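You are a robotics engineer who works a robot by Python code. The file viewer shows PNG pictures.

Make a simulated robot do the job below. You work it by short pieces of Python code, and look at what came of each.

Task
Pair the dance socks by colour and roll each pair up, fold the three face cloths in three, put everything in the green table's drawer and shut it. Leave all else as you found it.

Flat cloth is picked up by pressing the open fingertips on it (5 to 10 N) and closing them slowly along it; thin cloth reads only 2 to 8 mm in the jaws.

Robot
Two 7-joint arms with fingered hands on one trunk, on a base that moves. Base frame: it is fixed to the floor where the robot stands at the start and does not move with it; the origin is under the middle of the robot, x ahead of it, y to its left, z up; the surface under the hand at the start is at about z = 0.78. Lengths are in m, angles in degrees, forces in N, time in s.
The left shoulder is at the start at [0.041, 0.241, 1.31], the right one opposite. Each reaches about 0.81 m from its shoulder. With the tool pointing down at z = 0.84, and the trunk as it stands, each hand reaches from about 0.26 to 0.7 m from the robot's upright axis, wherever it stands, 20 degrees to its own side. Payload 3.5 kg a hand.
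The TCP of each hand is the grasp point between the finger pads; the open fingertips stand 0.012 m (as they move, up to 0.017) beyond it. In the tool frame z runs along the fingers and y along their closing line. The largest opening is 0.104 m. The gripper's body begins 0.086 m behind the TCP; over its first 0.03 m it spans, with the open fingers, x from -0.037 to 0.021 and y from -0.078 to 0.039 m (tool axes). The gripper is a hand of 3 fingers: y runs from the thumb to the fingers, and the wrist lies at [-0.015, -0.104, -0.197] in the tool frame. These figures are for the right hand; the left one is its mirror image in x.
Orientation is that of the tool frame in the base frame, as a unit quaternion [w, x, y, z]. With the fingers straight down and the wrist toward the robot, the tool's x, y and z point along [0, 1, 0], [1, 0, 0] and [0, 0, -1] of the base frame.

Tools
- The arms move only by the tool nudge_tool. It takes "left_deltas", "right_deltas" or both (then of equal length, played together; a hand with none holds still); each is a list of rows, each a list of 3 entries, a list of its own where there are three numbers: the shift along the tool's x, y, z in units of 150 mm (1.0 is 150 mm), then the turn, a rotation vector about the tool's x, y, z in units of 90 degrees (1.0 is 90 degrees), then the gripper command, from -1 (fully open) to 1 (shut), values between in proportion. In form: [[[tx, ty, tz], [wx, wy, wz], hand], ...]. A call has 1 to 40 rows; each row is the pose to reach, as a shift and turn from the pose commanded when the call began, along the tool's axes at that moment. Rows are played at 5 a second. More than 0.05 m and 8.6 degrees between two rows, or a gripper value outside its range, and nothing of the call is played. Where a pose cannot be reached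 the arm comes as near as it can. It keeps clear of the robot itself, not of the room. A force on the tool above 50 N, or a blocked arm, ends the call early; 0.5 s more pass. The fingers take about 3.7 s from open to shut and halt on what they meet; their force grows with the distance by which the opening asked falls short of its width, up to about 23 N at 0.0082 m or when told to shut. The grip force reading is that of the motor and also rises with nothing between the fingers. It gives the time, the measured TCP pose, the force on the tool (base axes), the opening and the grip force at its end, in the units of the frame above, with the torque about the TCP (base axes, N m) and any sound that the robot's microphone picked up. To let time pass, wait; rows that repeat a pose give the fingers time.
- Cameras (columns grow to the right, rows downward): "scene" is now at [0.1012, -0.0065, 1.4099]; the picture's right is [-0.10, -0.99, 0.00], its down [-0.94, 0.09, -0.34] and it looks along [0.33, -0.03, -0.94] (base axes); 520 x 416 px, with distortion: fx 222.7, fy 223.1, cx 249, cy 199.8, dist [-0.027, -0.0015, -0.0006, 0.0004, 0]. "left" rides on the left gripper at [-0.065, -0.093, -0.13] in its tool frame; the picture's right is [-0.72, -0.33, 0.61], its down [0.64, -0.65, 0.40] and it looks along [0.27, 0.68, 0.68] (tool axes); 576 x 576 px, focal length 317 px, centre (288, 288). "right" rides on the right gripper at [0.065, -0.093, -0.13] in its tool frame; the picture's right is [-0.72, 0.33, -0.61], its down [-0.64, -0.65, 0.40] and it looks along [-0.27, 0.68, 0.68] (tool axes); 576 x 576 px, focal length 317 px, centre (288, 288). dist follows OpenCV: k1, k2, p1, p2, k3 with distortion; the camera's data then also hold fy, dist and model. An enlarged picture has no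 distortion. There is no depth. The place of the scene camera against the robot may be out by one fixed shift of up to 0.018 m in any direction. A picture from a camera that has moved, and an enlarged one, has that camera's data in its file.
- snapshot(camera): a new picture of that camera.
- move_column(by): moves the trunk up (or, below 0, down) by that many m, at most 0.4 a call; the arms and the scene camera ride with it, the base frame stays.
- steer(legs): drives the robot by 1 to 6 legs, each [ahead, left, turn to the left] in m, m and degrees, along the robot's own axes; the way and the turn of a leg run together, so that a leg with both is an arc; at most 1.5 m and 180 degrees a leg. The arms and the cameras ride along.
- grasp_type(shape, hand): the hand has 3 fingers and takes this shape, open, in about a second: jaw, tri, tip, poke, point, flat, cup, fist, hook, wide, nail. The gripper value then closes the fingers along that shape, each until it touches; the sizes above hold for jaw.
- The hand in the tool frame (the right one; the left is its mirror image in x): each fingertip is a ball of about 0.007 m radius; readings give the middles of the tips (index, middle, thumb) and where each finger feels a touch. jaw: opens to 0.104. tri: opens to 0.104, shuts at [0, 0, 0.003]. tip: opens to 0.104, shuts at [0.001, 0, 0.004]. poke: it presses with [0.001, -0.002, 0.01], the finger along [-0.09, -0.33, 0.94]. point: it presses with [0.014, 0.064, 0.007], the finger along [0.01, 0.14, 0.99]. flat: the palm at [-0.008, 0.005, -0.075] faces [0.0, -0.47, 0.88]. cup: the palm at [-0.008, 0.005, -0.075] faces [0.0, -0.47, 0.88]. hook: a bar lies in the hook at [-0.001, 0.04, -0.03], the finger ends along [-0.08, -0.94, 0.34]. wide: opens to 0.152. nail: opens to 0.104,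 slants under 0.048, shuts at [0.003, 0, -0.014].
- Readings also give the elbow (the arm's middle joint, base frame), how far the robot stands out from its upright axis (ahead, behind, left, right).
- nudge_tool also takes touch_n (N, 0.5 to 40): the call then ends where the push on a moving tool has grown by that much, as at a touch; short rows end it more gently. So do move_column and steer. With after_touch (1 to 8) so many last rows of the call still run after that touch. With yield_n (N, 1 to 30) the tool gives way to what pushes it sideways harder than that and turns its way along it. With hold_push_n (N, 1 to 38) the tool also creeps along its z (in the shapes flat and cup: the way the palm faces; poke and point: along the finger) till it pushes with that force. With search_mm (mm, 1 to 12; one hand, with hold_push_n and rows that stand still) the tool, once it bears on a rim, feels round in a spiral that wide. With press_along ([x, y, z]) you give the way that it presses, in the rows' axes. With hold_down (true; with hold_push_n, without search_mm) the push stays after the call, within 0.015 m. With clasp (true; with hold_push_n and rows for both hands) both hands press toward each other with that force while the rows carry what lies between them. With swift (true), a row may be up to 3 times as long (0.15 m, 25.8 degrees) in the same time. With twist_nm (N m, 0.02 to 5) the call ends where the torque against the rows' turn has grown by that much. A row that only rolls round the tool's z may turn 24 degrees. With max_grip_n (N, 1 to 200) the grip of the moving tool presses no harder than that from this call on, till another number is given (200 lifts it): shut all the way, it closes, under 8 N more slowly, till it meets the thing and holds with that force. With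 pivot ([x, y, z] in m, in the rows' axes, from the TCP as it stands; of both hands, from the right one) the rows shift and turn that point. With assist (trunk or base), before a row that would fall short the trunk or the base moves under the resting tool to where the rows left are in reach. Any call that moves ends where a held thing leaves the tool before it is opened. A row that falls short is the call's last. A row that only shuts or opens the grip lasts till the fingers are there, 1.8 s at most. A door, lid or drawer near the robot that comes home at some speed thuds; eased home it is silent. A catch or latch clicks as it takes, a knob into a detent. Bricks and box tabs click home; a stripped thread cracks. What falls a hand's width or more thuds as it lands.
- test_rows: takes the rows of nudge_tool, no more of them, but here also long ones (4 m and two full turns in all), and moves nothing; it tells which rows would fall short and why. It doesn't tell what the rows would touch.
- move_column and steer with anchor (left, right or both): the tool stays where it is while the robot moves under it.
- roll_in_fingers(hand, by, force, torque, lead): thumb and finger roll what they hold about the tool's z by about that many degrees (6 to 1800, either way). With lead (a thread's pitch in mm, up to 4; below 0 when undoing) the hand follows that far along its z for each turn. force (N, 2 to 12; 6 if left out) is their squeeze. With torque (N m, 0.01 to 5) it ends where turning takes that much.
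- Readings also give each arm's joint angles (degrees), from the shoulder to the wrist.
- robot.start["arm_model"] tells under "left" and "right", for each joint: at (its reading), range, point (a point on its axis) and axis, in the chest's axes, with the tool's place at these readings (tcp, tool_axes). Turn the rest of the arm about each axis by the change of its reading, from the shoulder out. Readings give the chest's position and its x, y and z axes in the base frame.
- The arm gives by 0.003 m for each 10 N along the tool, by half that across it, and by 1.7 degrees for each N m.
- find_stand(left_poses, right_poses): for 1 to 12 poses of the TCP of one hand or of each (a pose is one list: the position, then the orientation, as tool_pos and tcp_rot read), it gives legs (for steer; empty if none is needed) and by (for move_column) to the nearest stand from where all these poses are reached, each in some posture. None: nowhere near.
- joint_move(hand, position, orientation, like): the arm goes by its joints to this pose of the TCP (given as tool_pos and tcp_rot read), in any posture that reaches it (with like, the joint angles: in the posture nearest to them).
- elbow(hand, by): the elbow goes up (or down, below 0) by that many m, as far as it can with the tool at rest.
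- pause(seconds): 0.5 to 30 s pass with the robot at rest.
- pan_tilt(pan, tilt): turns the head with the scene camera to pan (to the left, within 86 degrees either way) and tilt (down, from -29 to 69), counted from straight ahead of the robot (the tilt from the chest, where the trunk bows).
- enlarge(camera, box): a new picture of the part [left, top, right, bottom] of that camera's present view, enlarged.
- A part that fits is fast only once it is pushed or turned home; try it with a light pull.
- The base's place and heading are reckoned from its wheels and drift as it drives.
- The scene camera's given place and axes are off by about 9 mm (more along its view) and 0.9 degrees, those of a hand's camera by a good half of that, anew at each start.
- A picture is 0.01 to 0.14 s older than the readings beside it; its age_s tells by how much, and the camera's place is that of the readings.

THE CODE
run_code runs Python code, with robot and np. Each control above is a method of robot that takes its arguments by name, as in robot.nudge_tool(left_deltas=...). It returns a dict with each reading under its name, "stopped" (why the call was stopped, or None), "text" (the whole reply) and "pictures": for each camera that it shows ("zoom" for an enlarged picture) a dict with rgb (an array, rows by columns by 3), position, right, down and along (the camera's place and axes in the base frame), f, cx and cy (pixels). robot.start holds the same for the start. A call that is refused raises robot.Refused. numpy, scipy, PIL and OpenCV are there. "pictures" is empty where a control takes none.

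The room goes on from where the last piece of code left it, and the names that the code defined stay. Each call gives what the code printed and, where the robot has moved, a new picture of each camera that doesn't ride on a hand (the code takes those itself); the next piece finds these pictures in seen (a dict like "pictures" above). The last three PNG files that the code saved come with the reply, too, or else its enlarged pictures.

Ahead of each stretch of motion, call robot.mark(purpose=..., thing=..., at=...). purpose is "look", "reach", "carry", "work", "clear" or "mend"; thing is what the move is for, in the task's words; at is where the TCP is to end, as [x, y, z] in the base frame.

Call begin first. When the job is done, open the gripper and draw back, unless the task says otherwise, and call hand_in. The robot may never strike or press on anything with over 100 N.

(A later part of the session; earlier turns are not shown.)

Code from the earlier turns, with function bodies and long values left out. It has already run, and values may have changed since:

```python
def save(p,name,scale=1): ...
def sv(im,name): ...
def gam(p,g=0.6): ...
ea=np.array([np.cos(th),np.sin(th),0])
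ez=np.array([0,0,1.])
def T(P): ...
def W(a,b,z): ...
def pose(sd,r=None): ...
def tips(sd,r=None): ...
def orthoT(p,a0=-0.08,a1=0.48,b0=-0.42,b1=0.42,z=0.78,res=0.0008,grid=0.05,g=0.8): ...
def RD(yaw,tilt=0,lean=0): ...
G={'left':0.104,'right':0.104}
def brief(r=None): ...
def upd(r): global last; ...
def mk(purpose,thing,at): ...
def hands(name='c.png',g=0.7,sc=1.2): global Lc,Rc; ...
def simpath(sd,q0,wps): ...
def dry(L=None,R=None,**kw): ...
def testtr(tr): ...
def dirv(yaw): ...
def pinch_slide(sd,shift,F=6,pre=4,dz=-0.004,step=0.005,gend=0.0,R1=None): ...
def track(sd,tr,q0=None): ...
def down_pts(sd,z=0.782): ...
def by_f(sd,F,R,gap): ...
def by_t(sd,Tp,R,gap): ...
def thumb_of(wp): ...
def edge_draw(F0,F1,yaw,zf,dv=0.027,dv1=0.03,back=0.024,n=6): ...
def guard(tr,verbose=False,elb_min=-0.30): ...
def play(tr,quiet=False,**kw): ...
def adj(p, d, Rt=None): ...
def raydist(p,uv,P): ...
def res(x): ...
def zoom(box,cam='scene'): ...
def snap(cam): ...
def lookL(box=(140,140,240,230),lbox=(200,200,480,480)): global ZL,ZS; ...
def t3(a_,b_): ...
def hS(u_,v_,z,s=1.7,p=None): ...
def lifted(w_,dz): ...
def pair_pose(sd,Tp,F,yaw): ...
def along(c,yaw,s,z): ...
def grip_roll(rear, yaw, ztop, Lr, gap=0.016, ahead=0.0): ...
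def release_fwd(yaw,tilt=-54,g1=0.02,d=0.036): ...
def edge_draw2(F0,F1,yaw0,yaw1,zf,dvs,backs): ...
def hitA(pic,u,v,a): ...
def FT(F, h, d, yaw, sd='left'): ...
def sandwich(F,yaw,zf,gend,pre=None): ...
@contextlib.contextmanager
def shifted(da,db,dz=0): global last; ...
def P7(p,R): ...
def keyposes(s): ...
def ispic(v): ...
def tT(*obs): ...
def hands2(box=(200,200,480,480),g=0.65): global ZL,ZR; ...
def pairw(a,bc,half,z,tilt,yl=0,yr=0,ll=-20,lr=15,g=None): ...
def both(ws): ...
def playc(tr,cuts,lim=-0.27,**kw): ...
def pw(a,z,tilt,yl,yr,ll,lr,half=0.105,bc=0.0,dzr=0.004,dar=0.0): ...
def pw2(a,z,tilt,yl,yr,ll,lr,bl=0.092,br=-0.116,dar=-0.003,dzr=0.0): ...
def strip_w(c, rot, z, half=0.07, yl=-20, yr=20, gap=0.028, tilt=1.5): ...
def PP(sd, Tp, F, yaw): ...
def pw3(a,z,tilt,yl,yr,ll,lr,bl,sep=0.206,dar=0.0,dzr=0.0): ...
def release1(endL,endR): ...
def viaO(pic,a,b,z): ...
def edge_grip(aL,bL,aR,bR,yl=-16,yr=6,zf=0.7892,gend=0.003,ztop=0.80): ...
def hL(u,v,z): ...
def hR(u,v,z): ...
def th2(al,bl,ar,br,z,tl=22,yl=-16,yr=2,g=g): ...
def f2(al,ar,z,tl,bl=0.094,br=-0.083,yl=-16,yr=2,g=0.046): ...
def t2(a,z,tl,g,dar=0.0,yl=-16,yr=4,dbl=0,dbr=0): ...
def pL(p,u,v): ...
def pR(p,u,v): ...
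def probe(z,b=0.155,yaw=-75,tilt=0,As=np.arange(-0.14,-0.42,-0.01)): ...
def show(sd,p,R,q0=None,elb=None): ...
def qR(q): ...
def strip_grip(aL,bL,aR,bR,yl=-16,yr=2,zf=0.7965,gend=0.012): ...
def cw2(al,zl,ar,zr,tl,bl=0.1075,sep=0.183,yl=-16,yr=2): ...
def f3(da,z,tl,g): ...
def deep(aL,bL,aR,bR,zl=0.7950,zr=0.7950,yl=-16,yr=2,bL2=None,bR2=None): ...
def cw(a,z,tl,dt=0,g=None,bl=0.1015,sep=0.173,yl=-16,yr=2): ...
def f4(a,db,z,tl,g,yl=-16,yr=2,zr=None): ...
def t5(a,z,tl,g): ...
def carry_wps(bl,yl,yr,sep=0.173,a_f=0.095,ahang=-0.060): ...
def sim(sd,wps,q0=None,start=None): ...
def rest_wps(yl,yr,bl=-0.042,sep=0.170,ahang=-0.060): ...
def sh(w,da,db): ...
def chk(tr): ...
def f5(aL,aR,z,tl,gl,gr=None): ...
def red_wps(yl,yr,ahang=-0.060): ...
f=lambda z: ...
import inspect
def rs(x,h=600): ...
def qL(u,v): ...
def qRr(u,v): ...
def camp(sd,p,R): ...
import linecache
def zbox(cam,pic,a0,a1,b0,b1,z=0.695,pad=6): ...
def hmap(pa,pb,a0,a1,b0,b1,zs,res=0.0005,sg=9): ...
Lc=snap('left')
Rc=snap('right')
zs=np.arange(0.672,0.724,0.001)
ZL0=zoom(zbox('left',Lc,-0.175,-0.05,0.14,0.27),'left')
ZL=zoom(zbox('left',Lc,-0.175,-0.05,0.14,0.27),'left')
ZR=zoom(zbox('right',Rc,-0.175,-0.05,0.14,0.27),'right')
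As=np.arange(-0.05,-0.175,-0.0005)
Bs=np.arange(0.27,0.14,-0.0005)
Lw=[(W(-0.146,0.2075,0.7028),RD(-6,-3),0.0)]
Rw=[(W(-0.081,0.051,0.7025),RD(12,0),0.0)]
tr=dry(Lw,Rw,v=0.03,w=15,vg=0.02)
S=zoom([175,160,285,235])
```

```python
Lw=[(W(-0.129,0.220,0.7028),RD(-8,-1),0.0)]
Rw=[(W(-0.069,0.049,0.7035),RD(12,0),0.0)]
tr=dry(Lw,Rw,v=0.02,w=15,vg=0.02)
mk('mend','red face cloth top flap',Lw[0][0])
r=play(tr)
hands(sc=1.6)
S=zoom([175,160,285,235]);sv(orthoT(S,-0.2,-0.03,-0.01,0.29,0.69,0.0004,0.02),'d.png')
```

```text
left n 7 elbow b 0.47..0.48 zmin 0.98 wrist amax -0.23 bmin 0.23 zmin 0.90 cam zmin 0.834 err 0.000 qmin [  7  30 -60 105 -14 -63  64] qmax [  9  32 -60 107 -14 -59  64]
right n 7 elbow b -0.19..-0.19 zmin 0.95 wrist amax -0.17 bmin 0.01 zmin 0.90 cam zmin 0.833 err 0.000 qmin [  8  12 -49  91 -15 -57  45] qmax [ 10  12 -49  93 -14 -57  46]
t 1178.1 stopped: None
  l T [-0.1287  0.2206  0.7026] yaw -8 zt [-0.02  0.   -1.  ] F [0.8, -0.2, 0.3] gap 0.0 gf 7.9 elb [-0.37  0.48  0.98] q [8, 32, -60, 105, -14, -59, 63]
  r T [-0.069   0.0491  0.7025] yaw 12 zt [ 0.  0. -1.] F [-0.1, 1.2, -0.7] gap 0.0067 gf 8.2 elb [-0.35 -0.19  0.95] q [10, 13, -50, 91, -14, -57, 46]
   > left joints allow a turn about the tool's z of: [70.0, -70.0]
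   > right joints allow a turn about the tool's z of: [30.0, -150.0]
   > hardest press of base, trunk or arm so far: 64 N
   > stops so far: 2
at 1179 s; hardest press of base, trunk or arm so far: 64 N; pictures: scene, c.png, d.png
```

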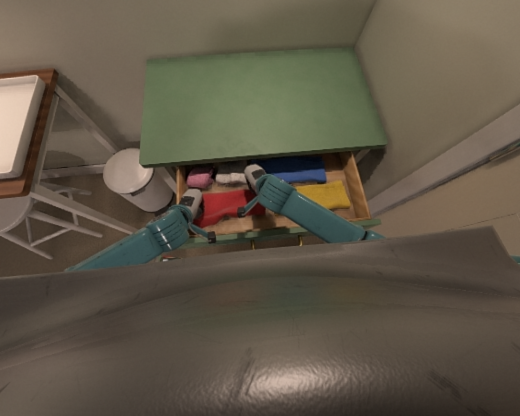

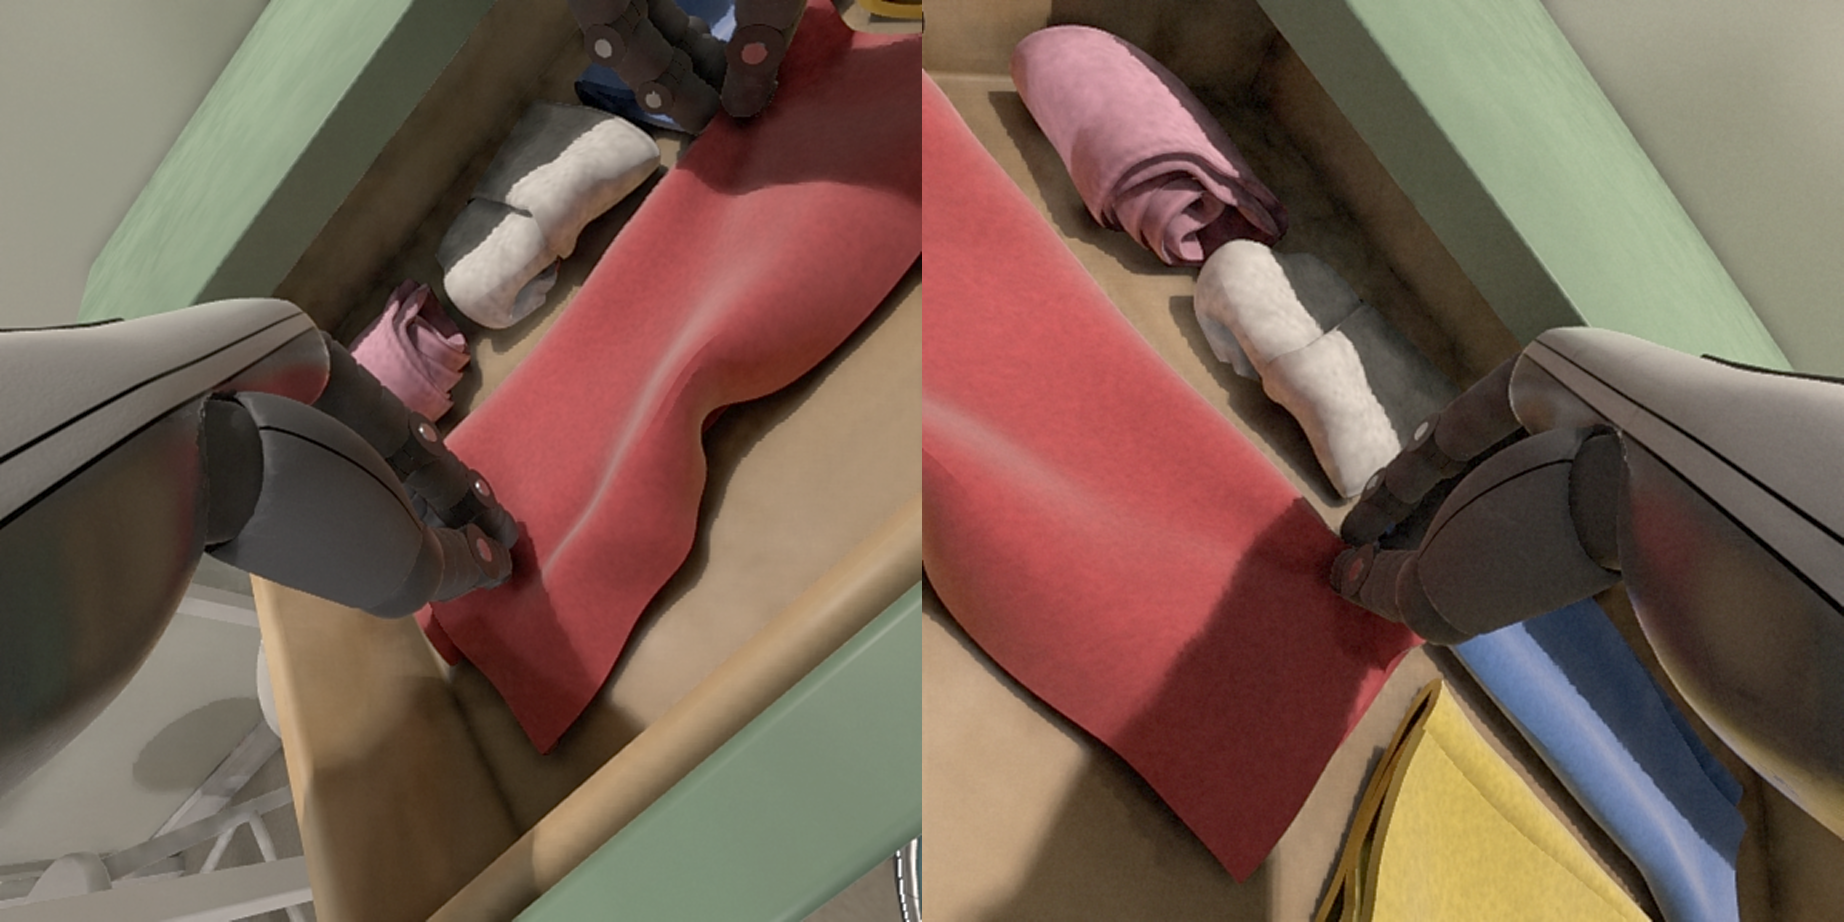

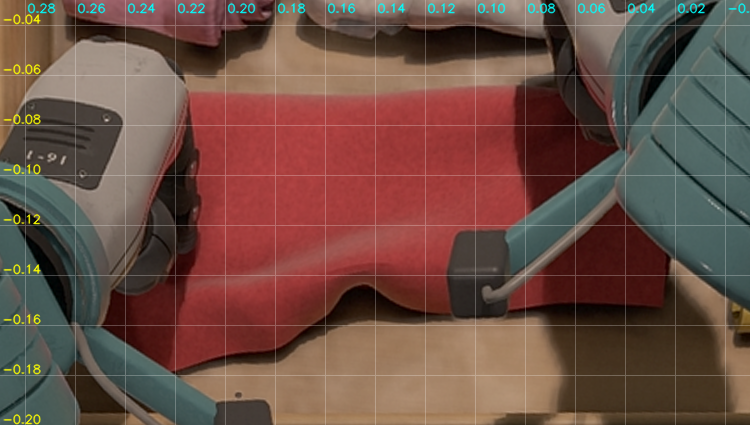

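```python
def hprint(pa,pb,a0,a1,b0,b1,sg=7,thr=0.35,st=20):
    Hh,C=hmap(pa,pb,a0,a1,b0,b1,zs,sg=sg)
    As=np.arange(a1,a0,-0.0005);Bs=np.arange(b1,b0,-0.0005)
    print('      ',' '.join('%.3f'%b for b in Bs[10::20]))
    for i in range(10,len(As),st):
        print('%.3f'%As[i],' '.join(('%.3f'%Hh[i,j] if C[i,j]>thr else '  -  ') for j in range(10,len(Bs),20)))
def st2(a0,a1,b0,b1,**kw):
    ZL=zoom(zbox('left',Lc,a0,a1,b0,b1),'left');ZR=zoom(zbox('right',Rc,a0,a1,b0,b1),'right');hprint(ZL,ZR,a0,a1,b0,b1,**kw);return ZL,ZR
ZL,ZR=st2(-0.16,-0.05,0.08,0.24,st=10)
sv(np.hstack([orthoT(x,-0.2,-0.03,-0.01,0.29,0.685,0.0004,0.02) for x in (Lc,Rc)]),'c.png')
```

```text
0.235 0.225 0.215 0.205 0.195 0.185 0.175 0.165 0.155 0.145 0.135 0.125 0.115 0.105 0.095 0.085
-0.055   -     -     -     -   0.677 0.679 0.684 0.679 0.678 0.678 0.679 0.678 0.681 0.682 0.683 0.684
-0.060 0.703   -     -     -   0.680 0.684 0.687 0.723 0.702   -     -   0.678 0.683 0.684 0.685 0.686
-0.065   -     -     -   0.684 0.686 0.687 0.717   -   0.704   -   0.711   -   0.686 0.686 0.688 0.722
-0.070 0.723 0.715   -   0.685 0.686 0.688 0.688 0.688 0.705 0.712 0.712 0.688 0.689 0.691 0.691 0.692
-0.075 0.721   -     -     -   0.687 0.702 0.689 0.689 0.689 0.690 0.691 0.690 0.691 0.693 0.694 0.694
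-0.080   -     -     -   0.693 0.693 0.702 0.706   -   0.707 0.703 0.691   -   0.712   -   0.693 0.710
-0.085   -   0.676   -   0.694 0.693 0.693 0.694 0.694 0.707 0.696 0.698   -   0.714   -     -   0.705
-0.090   -     -     -   0.693 0.692 0.693 0.694 0.694 0.695 0.696 0.697 0.698 0.715 0.723 0.699 0.699
-0.095   -   0.695   -   0.692 0.692 0.692 0.693 0.693 0.694 0.695 0.696 0.697 0.696 0.723 0.699 0.697
-0.100   -     -   0.716   -   0.691 0.691 0.692 0.693 0.693 0.693 0.693 0.694 0.696 0.696 0.685 0.696
-0.105   -     -     -     -   0.718 0.691 0.691 0.692 0.692 0.692 0.693 0.694   -   0.696 0.686 0.697
-0.110   -     -     -     -     -   0.723 0.691 0.692 0.692   -     -     -     -     -     -   0.699
-0.115   -     -     -     -     -     -     -     -     -   0.685 0.687   -   0.675   -     -     -  
-0.120   -     -     -     -     -     -     -     -   0.679 0.686 0.688 0.687 0.687   -     -     -  
-0.125   -     -     -     -     -     -   0.679   -   0.682 0.689 0.690 0.691 0.691   -     -     -  
-0.130   -     -     -     -     -     -     -     -   0.687 0.693 0.694 0.696   -     -     -     -  
-0.135   -     -     -     -     -     -     -     -     -   0.698   -     -     -     -     -     -  
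-0.140   -     -     -     -     -     -     -     -     -     -   0.710   -   0.720   -     -     -  
-0.145   -     -     -     -     -     -     -     -     -   0.697 0.683 0.722 0.720   -     -   0.683
-0.150   -     -     -     -     -     -     -     -     -   0.702 0.683 0.682 0.677 0.676 0.675 0.675
-0.155   -     -     -     -     -     -     -     -     -     -   0.707 0.684 0.677 0.676 0.672 0.672
at 1181 s; hardest press of base, trunk or arm so far: 64 N; pictures: c.png
```

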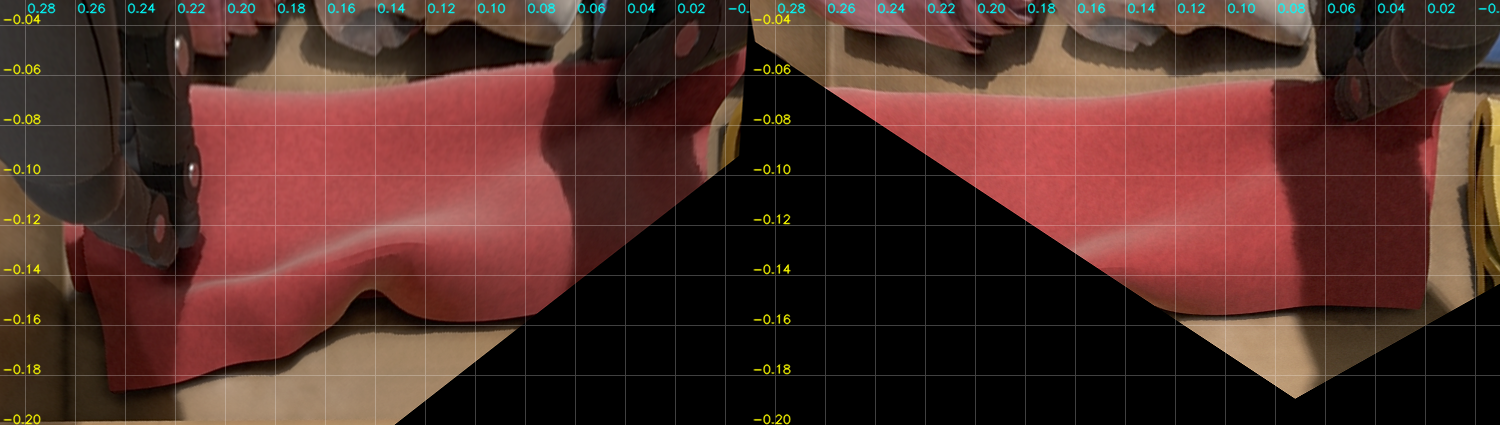

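```python
G['left']=0.0
Y=-6
Lw=[PP('left',(-0.143,0.712),(-0.112,0.216,0.713),Y),PP('left',(-0.170,0.704),(-0.076,0.201,0.713),Y),PP('left',(-0.171,0.6845),(-0.075,0.200,0.7005),Y)]
for w_ in Lw: print(T(w_[0]).round(4),round(w_[2],3))
tr=dry(Lw,None,v=0.05,w=18);tr['left']+=[tr['left'][-1]];chk(tr)
mk('mend','red face cloth top flap',Lw[-1][0])
r=play(tr,touch_n=6,max_grip_n=8)
print([T(t).round(4) for s in('left',) for t in tips(s)])
hands(sc=1.6)
```

```text
[-0.1275  0.2156  0.7162] 0.016
[-0.1232  0.204   0.7122] 0.08
[-0.1235  0.2031  0.6962] 0.083
left n 18 elbow b 0.46..0.47 zmin 0.97 wrist amax -0.23 bmin 0.23 zmin 0.87 cam zmin 0.809 err 0.000 qmin [  3  28 -60 101 -34 -61  64] qmax [  8  32 -59 108 -14 -54  75]
t 1187.9 stopped: None
  l T [-0.1236  0.2025  0.6963] yaw -7 zt [ 0.16 -0.02 -0.99] F [0.5, 0.4, 0.6] gap 0.0834 gf 0.0 elb [-0.39  0.46  0.97] q [4, 28, -60, 101, -34, -54, 75]
  r T [-0.0692  0.0491  0.7025] yaw 12 zt [ 0.  0. -1.] F [0.0, 1.2, -0.8] gap 0.0067 gf 8.1 elb [-0.35 -0.19  0.95] q [10, 13, -50, 91, -14, -57, 46]
   > left joints allow a turn about the tool's z of: [100.0, -60.0]
   > hardest press of base, trunk or arm so far: 64 N
   > stops so far: 2
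[array([-0.076 ,  0.1906,  0.7003]), array([-0.0749,  0.2092,  0.7006]), array([-0.171 ,  0.2082,  0.6849])]
at 1188 s; hardest press of base, trunk or arm so far: 64 N; pictures: scene, c.png
```

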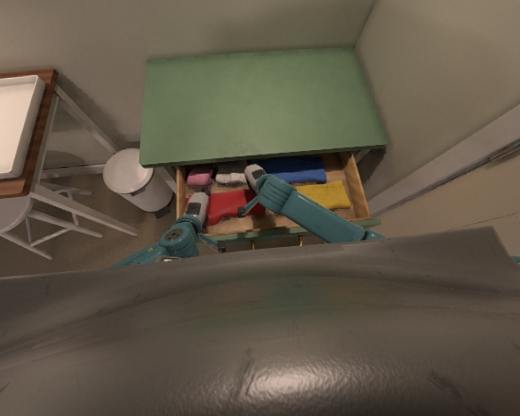

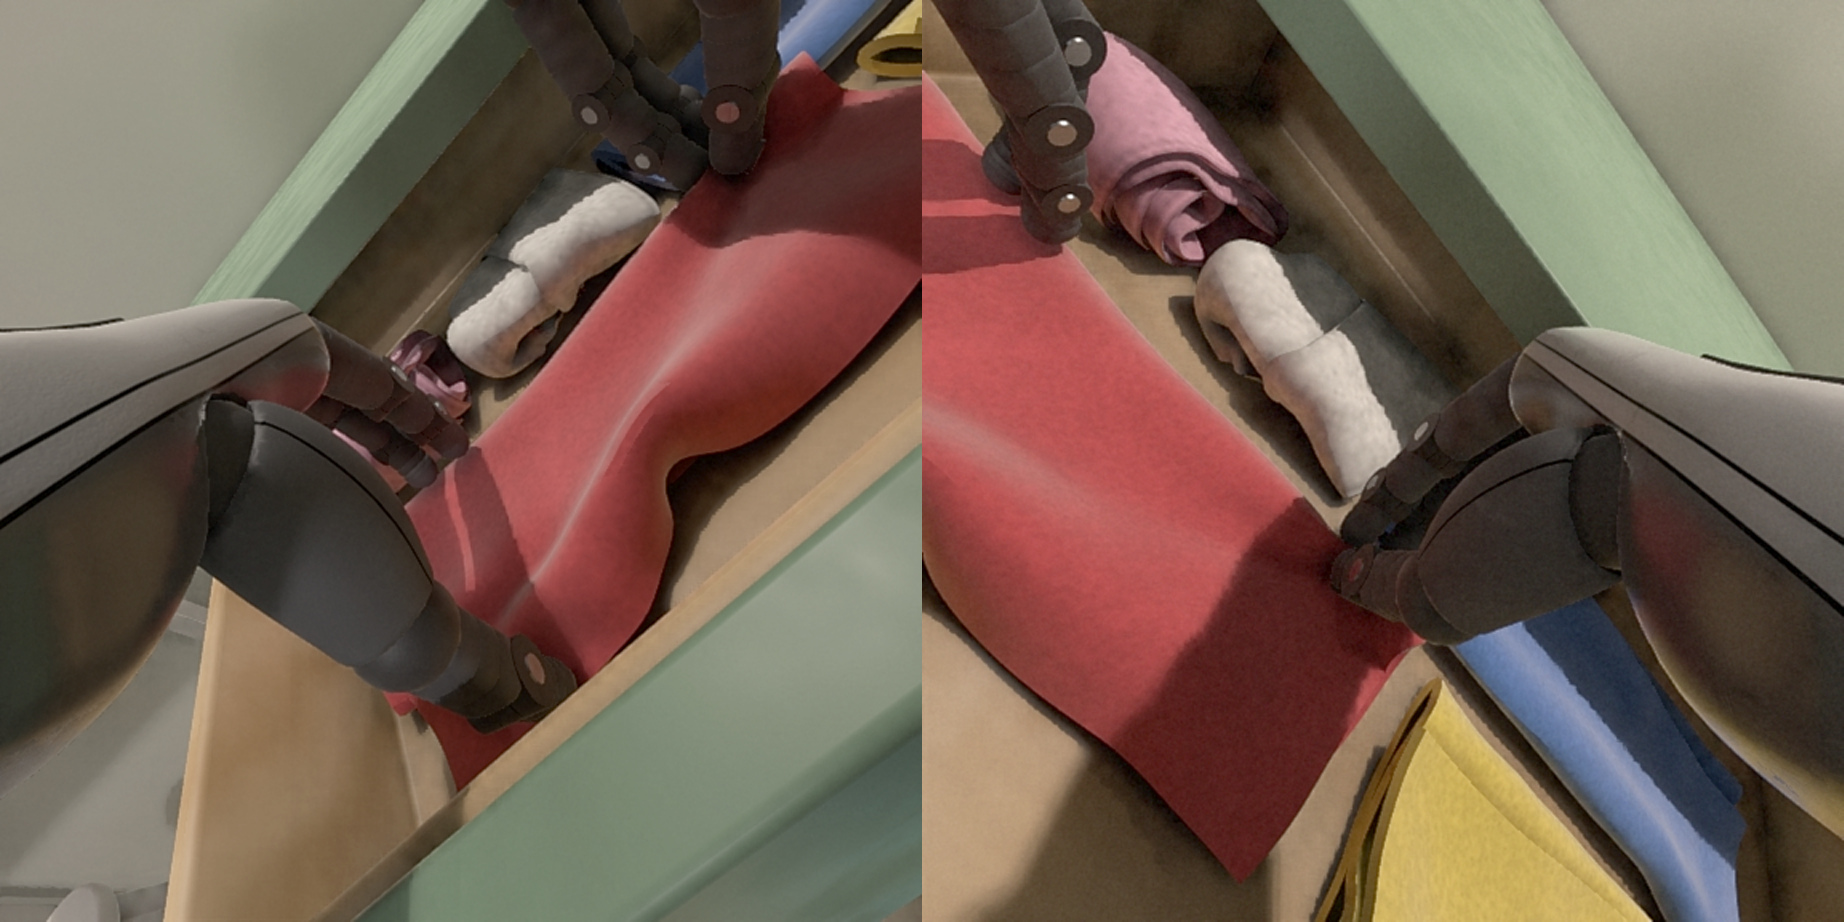

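```python
Lw=[PP('left',(-0.171,0.6828),(-0.075,0.2005,0.7005),Y),PP('left',(-0.166,0.6828),(-0.074,0.214,0.701),Y),PP('left',(-0.157,0.6830),(-0.072,0.221,0.702),Y)]
for w_ in Lw: print(T(w_[0]).round(4),round(w_[2],3))
tr=dry(Lw,None,v=0.016,w=18,vg=0.014);chk(tr)
mk('mend','red face cloth top flap',Lw[-1][0])
r=play(tr,touch_n=9)
print([T(t).round(4) for s in('left',) for t in tips(s)])
hands(sc=1.6)
sv(np.hstack([orthoT(x,-0.2,-0.03,-0.01,0.29,0.688,0.0004,0.02) for x in (Lc,Rc)]),'d.png')
```

```text
[-0.1235  0.2036  0.6954] 0.083
[-0.1206  0.2169  0.6956] 0.079
[-0.1152  0.2235  0.6962] 0.072
left n 9 elbow b 0.46..0.47 zmin 0.97 wrist amax -0.26 bmin 0.23 zmin 0.87 cam zmin 0.803 err 0.000 qmin [  3  28 -60 100 -38 -53  76] qmax [  3  31 -59 101 -36 -50  79]
t 1190.2 stopped: None
  l T [-0.1157  0.2244  0.6963] yaw -5 zt [ 0.21 -0.01 -0.98] F [-1.1, 0.4, 1.5] gap 0.0659 gf 2.2 elb [-0.4   0.47  0.98] q [2, 30, -58, 100, -38, -51, 78]
  r T [-0.0692  0.0492  0.7025] yaw 12 zt [ 0.  0. -1.] F [-0.2, 0.8, -0.7] gap 0.0067 gf 7.8 elb [-0.35 -0.19  0.95] q [10, 13, -50, 91, -14, -57, 46]
   > left joints allow a turn about the tool's z of: [110.0, -70.0]
   > hardest press of base, trunk or arm so far: 64 N
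   > stops so far: 2
[array([-0.0757,  0.2139,  0.7009]), array([-0.0732,  0.2315,  0.7015]), array([-0.1531,  0.2284,  0.6855])]
at 1190 s; hardest press of base, trunk or arm so far: 64 N; pictures: scene, c.png, d.png
```

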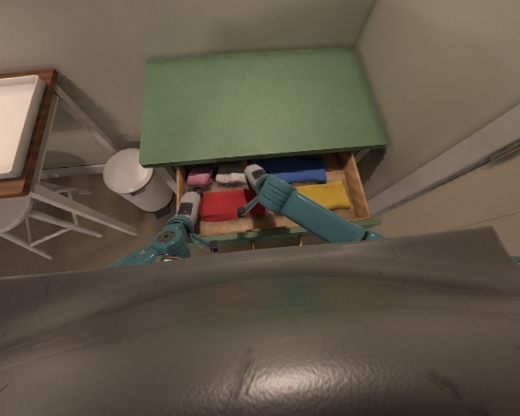

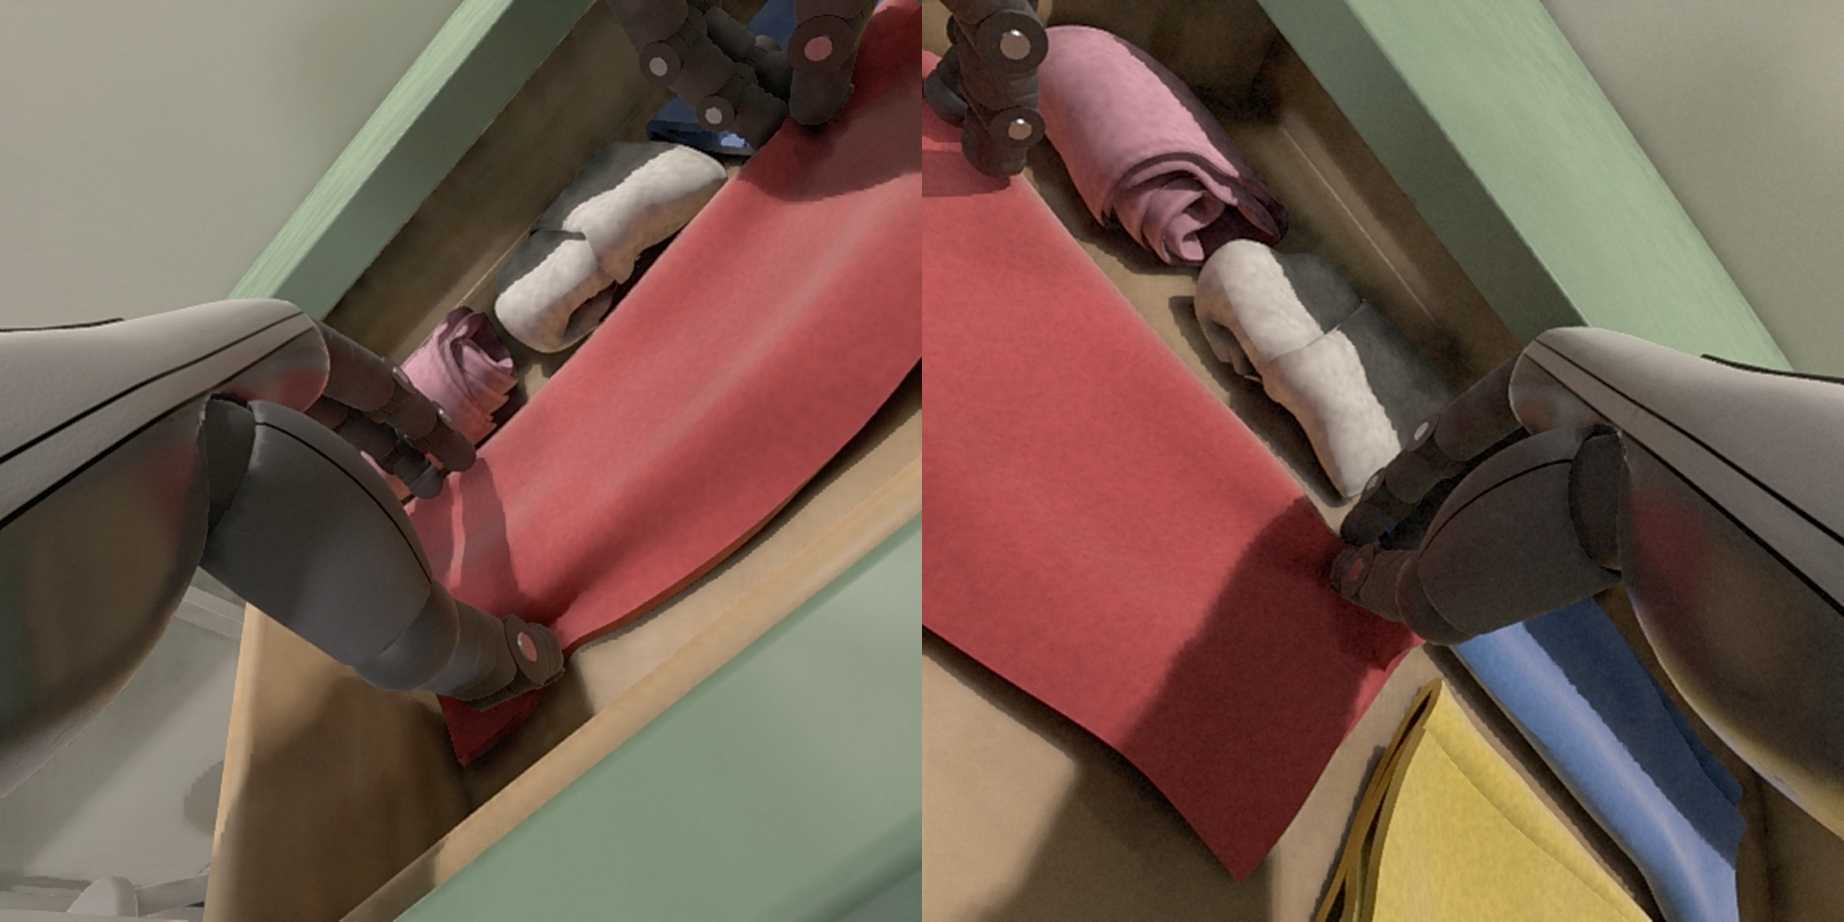

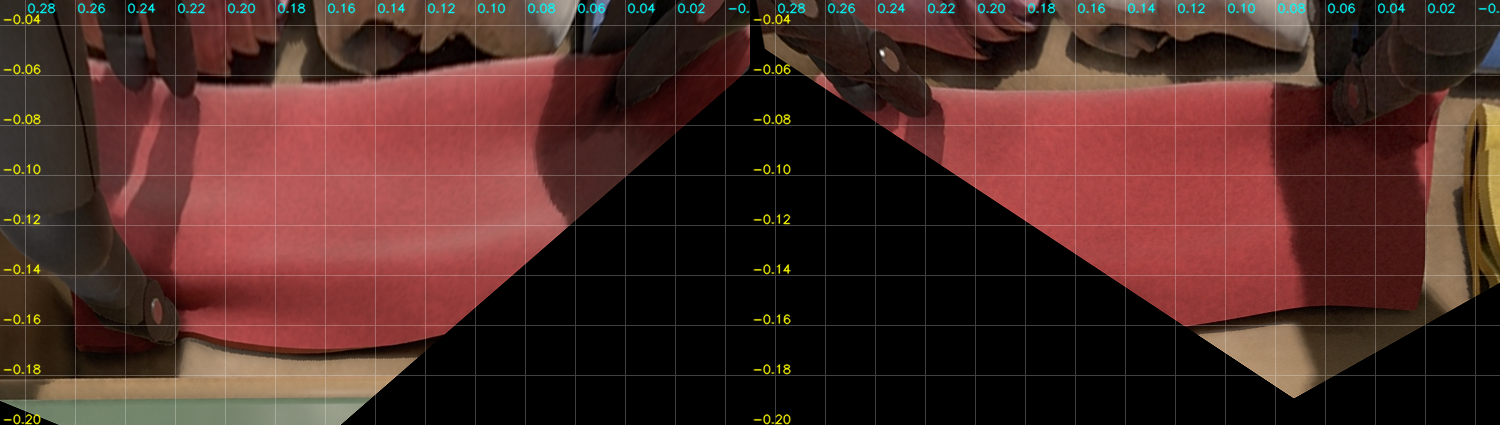

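```python
ZL,ZR=st2(-0.17,-0.05,0.06,0.23,st=20)
S=zoom([175,160,285,235]);sv(orthoT(S,-0.2,-0.03,-0.01,0.29,0.686,0.0004,0.02),'d.png')
z1=zoom([200,230,440,500],'left');sv(rs(z1,750),'c.png')
```

```text
0.225 0.215 0.205 0.195 0.185 0.175 0.165 0.155 0.145 0.135 0.125 0.115 0.105 0.095 0.085 0.075 0.065
-0.055 0.719   -   0.716   -   0.681 0.685 0.713 0.681 0.683 0.716 0.711 0.722 0.711   -   0.716 0.719 0.681
-0.065   -     -   0.690 0.690   -     -   0.703 0.694 0.693 0.688 0.690 0.695 0.695 0.694 0.695   -   0.707
-0.075 0.709 0.694 0.692   -   0.690   -   0.689   -   0.701 0.692 0.692   -   0.695 0.696   -     -   0.694
-0.085   -   0.691 0.693 0.693 0.693 0.694 0.694   -   0.722   -   0.711   -     -     -   0.703   -     -  
-0.095   -     -   0.691 0.691 0.691 0.691 0.693   -     -     -     -     -   0.717   -   0.695 0.696   -  
-0.105   -     -   0.718 0.718   -     -     -     -     -     -     -     -     -     -   0.694 0.693 0.723
-0.115   -     -     -     -     -   0.675   -     -     -   0.701   -     -     -     -   0.695 0.695   -  
-0.125   -     -     -     -   0.718   -     -     -     -     -     -     -     -     -   0.697 0.696   -  
-0.135   -     -     -     -     -     -   0.672   -   0.693   -     -     -     -     -   0.721   -     -  
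-0.145   -     -     -     -     -     -     -     -     -   0.702   -     -     -     -     -     -     -  
-0.155   -     -     -     -     -     -     -     -     -   0.704 0.709 0.679 0.712   -     -     -     -  
-0.165   -     -     -     -     -     -     -     -     -     -     -     -     -     -     -     -     -
at 1190 s; hardest press of base, trunk or arm so far: 64 N; pictures: d.png, c.png
```

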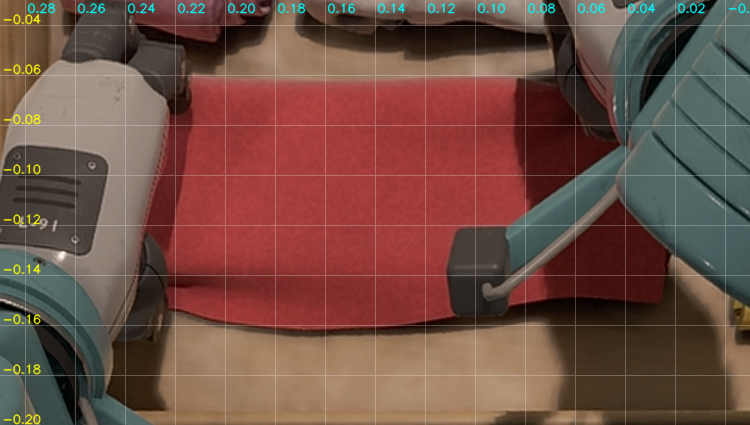

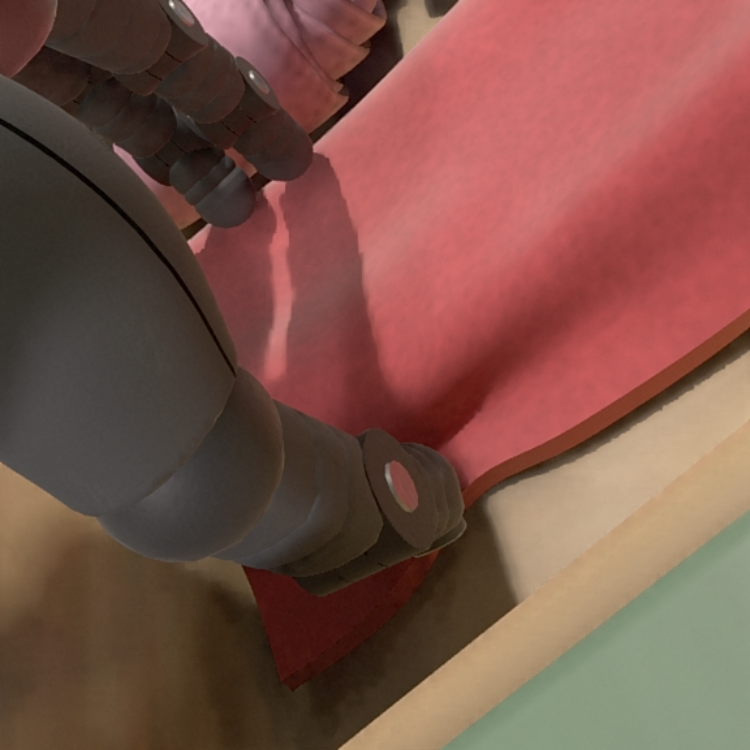

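```python
G['right']=0.0067
pl,Rl=pose('left');pr,Rr=pose('right')
Lw=[(pl+0.004*ez,Rl,G['left']),(pl+0.025*ez,RD(-8,8),0.066),(W(-0.135,0.25,0.785),RD(-14,2),0.06)]
Rw=[(pr+0.002*ez+0.001*ea,Rr,0.018),(pr+0.025*ez,RD(12,0),0.022),(W(-0.12,0.0,0.785),RD(2,4),0.024)]
tr=dry(Lw,Rw,v=[0.03,0.05,0.1],w=22);chk(tr)
mk('clear','red face cloth',Lw[-1][0])
r=playc(tr,[],lim=-0.28,max_grip_n=200)
hands(sc=1.6)
S=zoom([175,160,285,235]);sv(np.hstack([orthoT(x,-0.2,-0.03,-0.01,0.29,0.686,0.0004,0.02) for x in (Lc,S)]),'d.png')
```

```text
left n 11 elbow b 0.47..0.54 zmin 0.98 wrist amax -0.24 bmin 0.25 zmin 0.87 cam zmin 0.803 err 0.000 qmin [  2  30 -60 100 -38 -63  60] qmax [ 10  46 -58 125  -7 -51  78]
right n 11 elbow b -0.23..-0.19 zmin 0.95 wrist amax -0.17 bmin -0.02 zmin 0.90 cam zmin 0.833 err 0.000 qmin [ -2  13 -50  91 -23 -72  45] qmax [ 11  21 -47 120 -12 -57  52]
elbow -0.233 [-3, 21, -46, 120, -22, -72, 50]
t 1193.0 stopped: None
  l T [-0.1349  0.2502  0.7845] yaw -14 zt [ 0.04 -0.01 -1.  ] F [1.1, 0.2, 0.0] gap 0.0607 gf 0.0 elb [-0.37  0.54  1.02] q [10, 46, -59, 125, -8, -63, 60]
  r T [-1.193e-01 -4.000e-04  7.856e-01] yaw 2 zt [ 0.07  0.   -1.  ] F [0.1, 1.1, -0.8] gap 0.0235 gf 0.0 elb [-0.42 -0.23  0.96] q [-3, 21, -46, 120, -22, -72, 50]
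   > left joints allow a turn about the tool's z of: [290.0, -90.0]
   > right joints allow a turn about the tool's z of: [40.0, -300.0]
   > hardest press of base, trunk or arm so far: 64 N
   > stops so far: 2
at 1193 s; hardest press of base, trunk or arm so far: 64 N; pictures: scene, c.png, d.png
```

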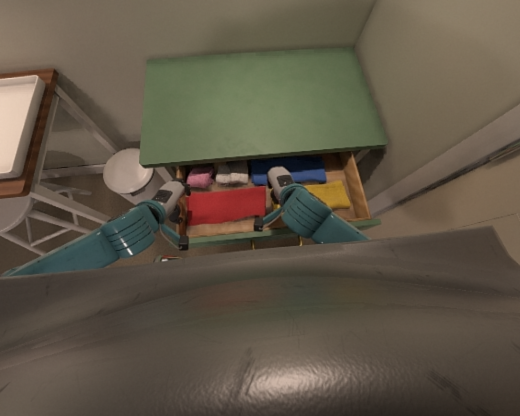

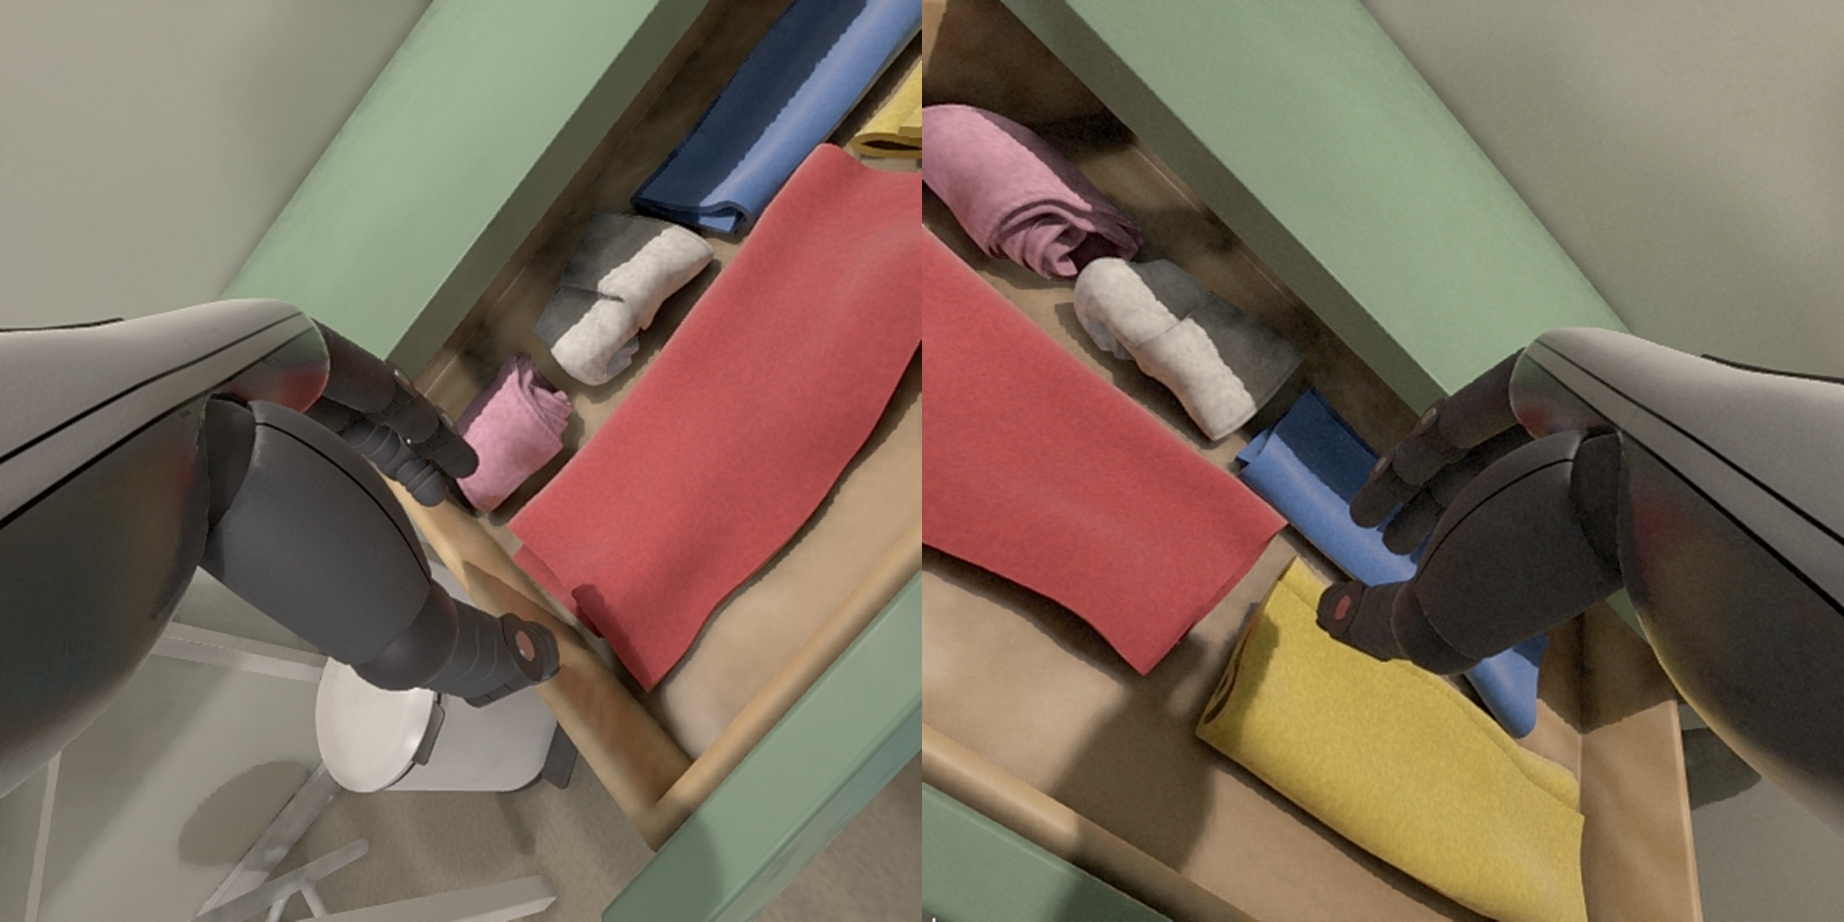

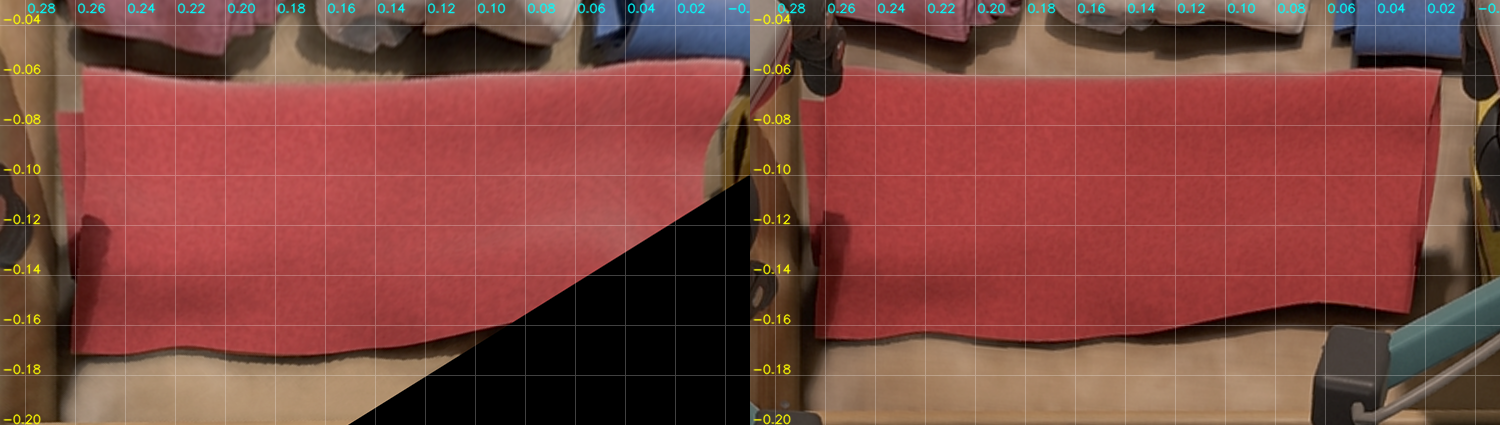

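```python
ks=sorted([k for k in linecache.cache if k.startswith('code')],key=lambda s:int(s[4:]))
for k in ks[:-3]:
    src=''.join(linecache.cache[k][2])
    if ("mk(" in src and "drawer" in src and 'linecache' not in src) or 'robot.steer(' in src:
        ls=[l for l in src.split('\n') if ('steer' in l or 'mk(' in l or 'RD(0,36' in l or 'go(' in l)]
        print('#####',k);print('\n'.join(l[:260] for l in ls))
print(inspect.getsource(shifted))
print(r['robot x, y, heading'],r['stands out'],T(np.r_[r['robot x, y, heading'][:2],0]))
```

```text
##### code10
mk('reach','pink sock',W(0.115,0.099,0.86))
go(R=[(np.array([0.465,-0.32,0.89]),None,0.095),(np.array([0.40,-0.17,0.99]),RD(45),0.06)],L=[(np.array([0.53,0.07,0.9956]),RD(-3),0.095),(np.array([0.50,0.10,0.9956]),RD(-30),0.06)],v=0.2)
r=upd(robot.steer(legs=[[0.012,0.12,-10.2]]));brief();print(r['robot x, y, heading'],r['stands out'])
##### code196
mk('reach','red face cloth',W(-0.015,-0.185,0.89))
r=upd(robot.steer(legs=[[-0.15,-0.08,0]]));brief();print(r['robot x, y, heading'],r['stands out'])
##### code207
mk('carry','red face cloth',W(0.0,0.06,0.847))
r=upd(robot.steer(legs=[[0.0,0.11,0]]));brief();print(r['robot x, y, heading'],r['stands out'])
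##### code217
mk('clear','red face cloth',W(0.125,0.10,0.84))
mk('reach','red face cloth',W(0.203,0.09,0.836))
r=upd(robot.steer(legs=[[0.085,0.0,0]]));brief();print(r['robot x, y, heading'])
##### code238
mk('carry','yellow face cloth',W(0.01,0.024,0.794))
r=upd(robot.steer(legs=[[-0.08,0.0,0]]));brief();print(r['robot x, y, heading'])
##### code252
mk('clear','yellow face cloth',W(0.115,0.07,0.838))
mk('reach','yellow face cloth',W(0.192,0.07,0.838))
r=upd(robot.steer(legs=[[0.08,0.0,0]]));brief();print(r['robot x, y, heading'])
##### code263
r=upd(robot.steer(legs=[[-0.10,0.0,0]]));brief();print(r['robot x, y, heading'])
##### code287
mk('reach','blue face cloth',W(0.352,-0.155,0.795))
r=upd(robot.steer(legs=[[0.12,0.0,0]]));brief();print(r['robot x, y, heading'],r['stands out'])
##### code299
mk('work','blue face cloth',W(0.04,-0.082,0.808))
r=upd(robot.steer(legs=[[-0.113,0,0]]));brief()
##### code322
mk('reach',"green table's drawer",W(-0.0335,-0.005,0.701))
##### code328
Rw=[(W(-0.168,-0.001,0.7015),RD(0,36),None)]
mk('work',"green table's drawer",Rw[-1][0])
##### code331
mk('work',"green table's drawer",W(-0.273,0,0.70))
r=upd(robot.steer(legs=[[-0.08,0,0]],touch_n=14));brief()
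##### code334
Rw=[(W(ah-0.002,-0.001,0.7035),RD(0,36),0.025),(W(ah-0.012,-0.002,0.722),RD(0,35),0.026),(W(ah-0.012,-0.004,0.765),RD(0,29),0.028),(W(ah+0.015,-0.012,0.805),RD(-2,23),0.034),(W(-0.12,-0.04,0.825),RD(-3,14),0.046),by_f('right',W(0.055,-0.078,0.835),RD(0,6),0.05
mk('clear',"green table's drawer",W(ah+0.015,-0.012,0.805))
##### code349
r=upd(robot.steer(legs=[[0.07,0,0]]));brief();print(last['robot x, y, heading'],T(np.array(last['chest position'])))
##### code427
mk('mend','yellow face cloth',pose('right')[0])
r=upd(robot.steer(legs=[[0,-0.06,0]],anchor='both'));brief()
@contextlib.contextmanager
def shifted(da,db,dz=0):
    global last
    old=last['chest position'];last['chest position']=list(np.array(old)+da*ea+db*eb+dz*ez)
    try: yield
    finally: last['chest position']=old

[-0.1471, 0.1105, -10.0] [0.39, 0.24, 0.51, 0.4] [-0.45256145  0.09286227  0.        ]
at 1193 s; hardest press of base, trunk or arm so far: 64 N; pictures: none, as the robot has not moved
```

```python
Rw=[(W(-0.15,-0.006,0.80),RD(1,13),0.025),(W(-0.188,-0.008,0.805),RD(0,23),0.026)]
Lw=[(W(-0.135,0.262,0.825),RD(-14,6),0.06),(W(-0.135,0.275,0.86),RD(-14,10),0.06)]
tr=dry(Lw,Rw,v=0.1,w=25);chk(tr)
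mk('reach',"green table's drawer",W(-0.2685,0.0,0.7045))
r=playc(tr,[],lim=-0.28)
r=upd(robot.steer(legs=[[-0.075,0,0]]));brief();print(T(np.r_[r['robot x, y, heading'][:2],0]),r['robot x, y, heading'])
S=zoom([150,100,400,250]);save(gam(S,0.7),'d.png',2.5)
hands(sc=1.6)
```

```text
left n 6 elbow b 0.54..0.58 zmin 1.03 wrist amax -0.24 bmin 0.29 zmin 0.98 cam zmin 0.918 err 0.000 qmin [  6  47 -59 127 -12 -64  60] qmax [  9  57 -55 140  -8 -63  64]
right n 6 elbow b -0.26..-0.24 zmin 0.96 wrist amax -0.25 bmin -0.02 zmin 0.95 cam zmin 0.888 err 0.000 qmin [-22  21 -52 121 -64 -71  52] qmax [ -4  26 -46 124 -25 -60  75]
Traceback (most recent call last):
  File "code505", line 3, in <module>
    tr=dry(Lw,Rw,v=0.1,w=25);chk(tr)
                             ~~~^^^^
  File "code428", line 8, in chk
    if 'every row is in reach' not in s: raise Stop(s)
                                         ^^^^^^^^^^^^^
Stop: right hand would fall short: row 6 (row 6: the arm would meet the robot's body; short by 0.011 m and 3.0 degrees; the last pose is in reach with the trunk moved by 0.05 m; with assist the robot looks for a place from which the rows are in reach)
at 1193 s; hardest press of base, trunk or arm so far: 64 N; pictures: scene
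```

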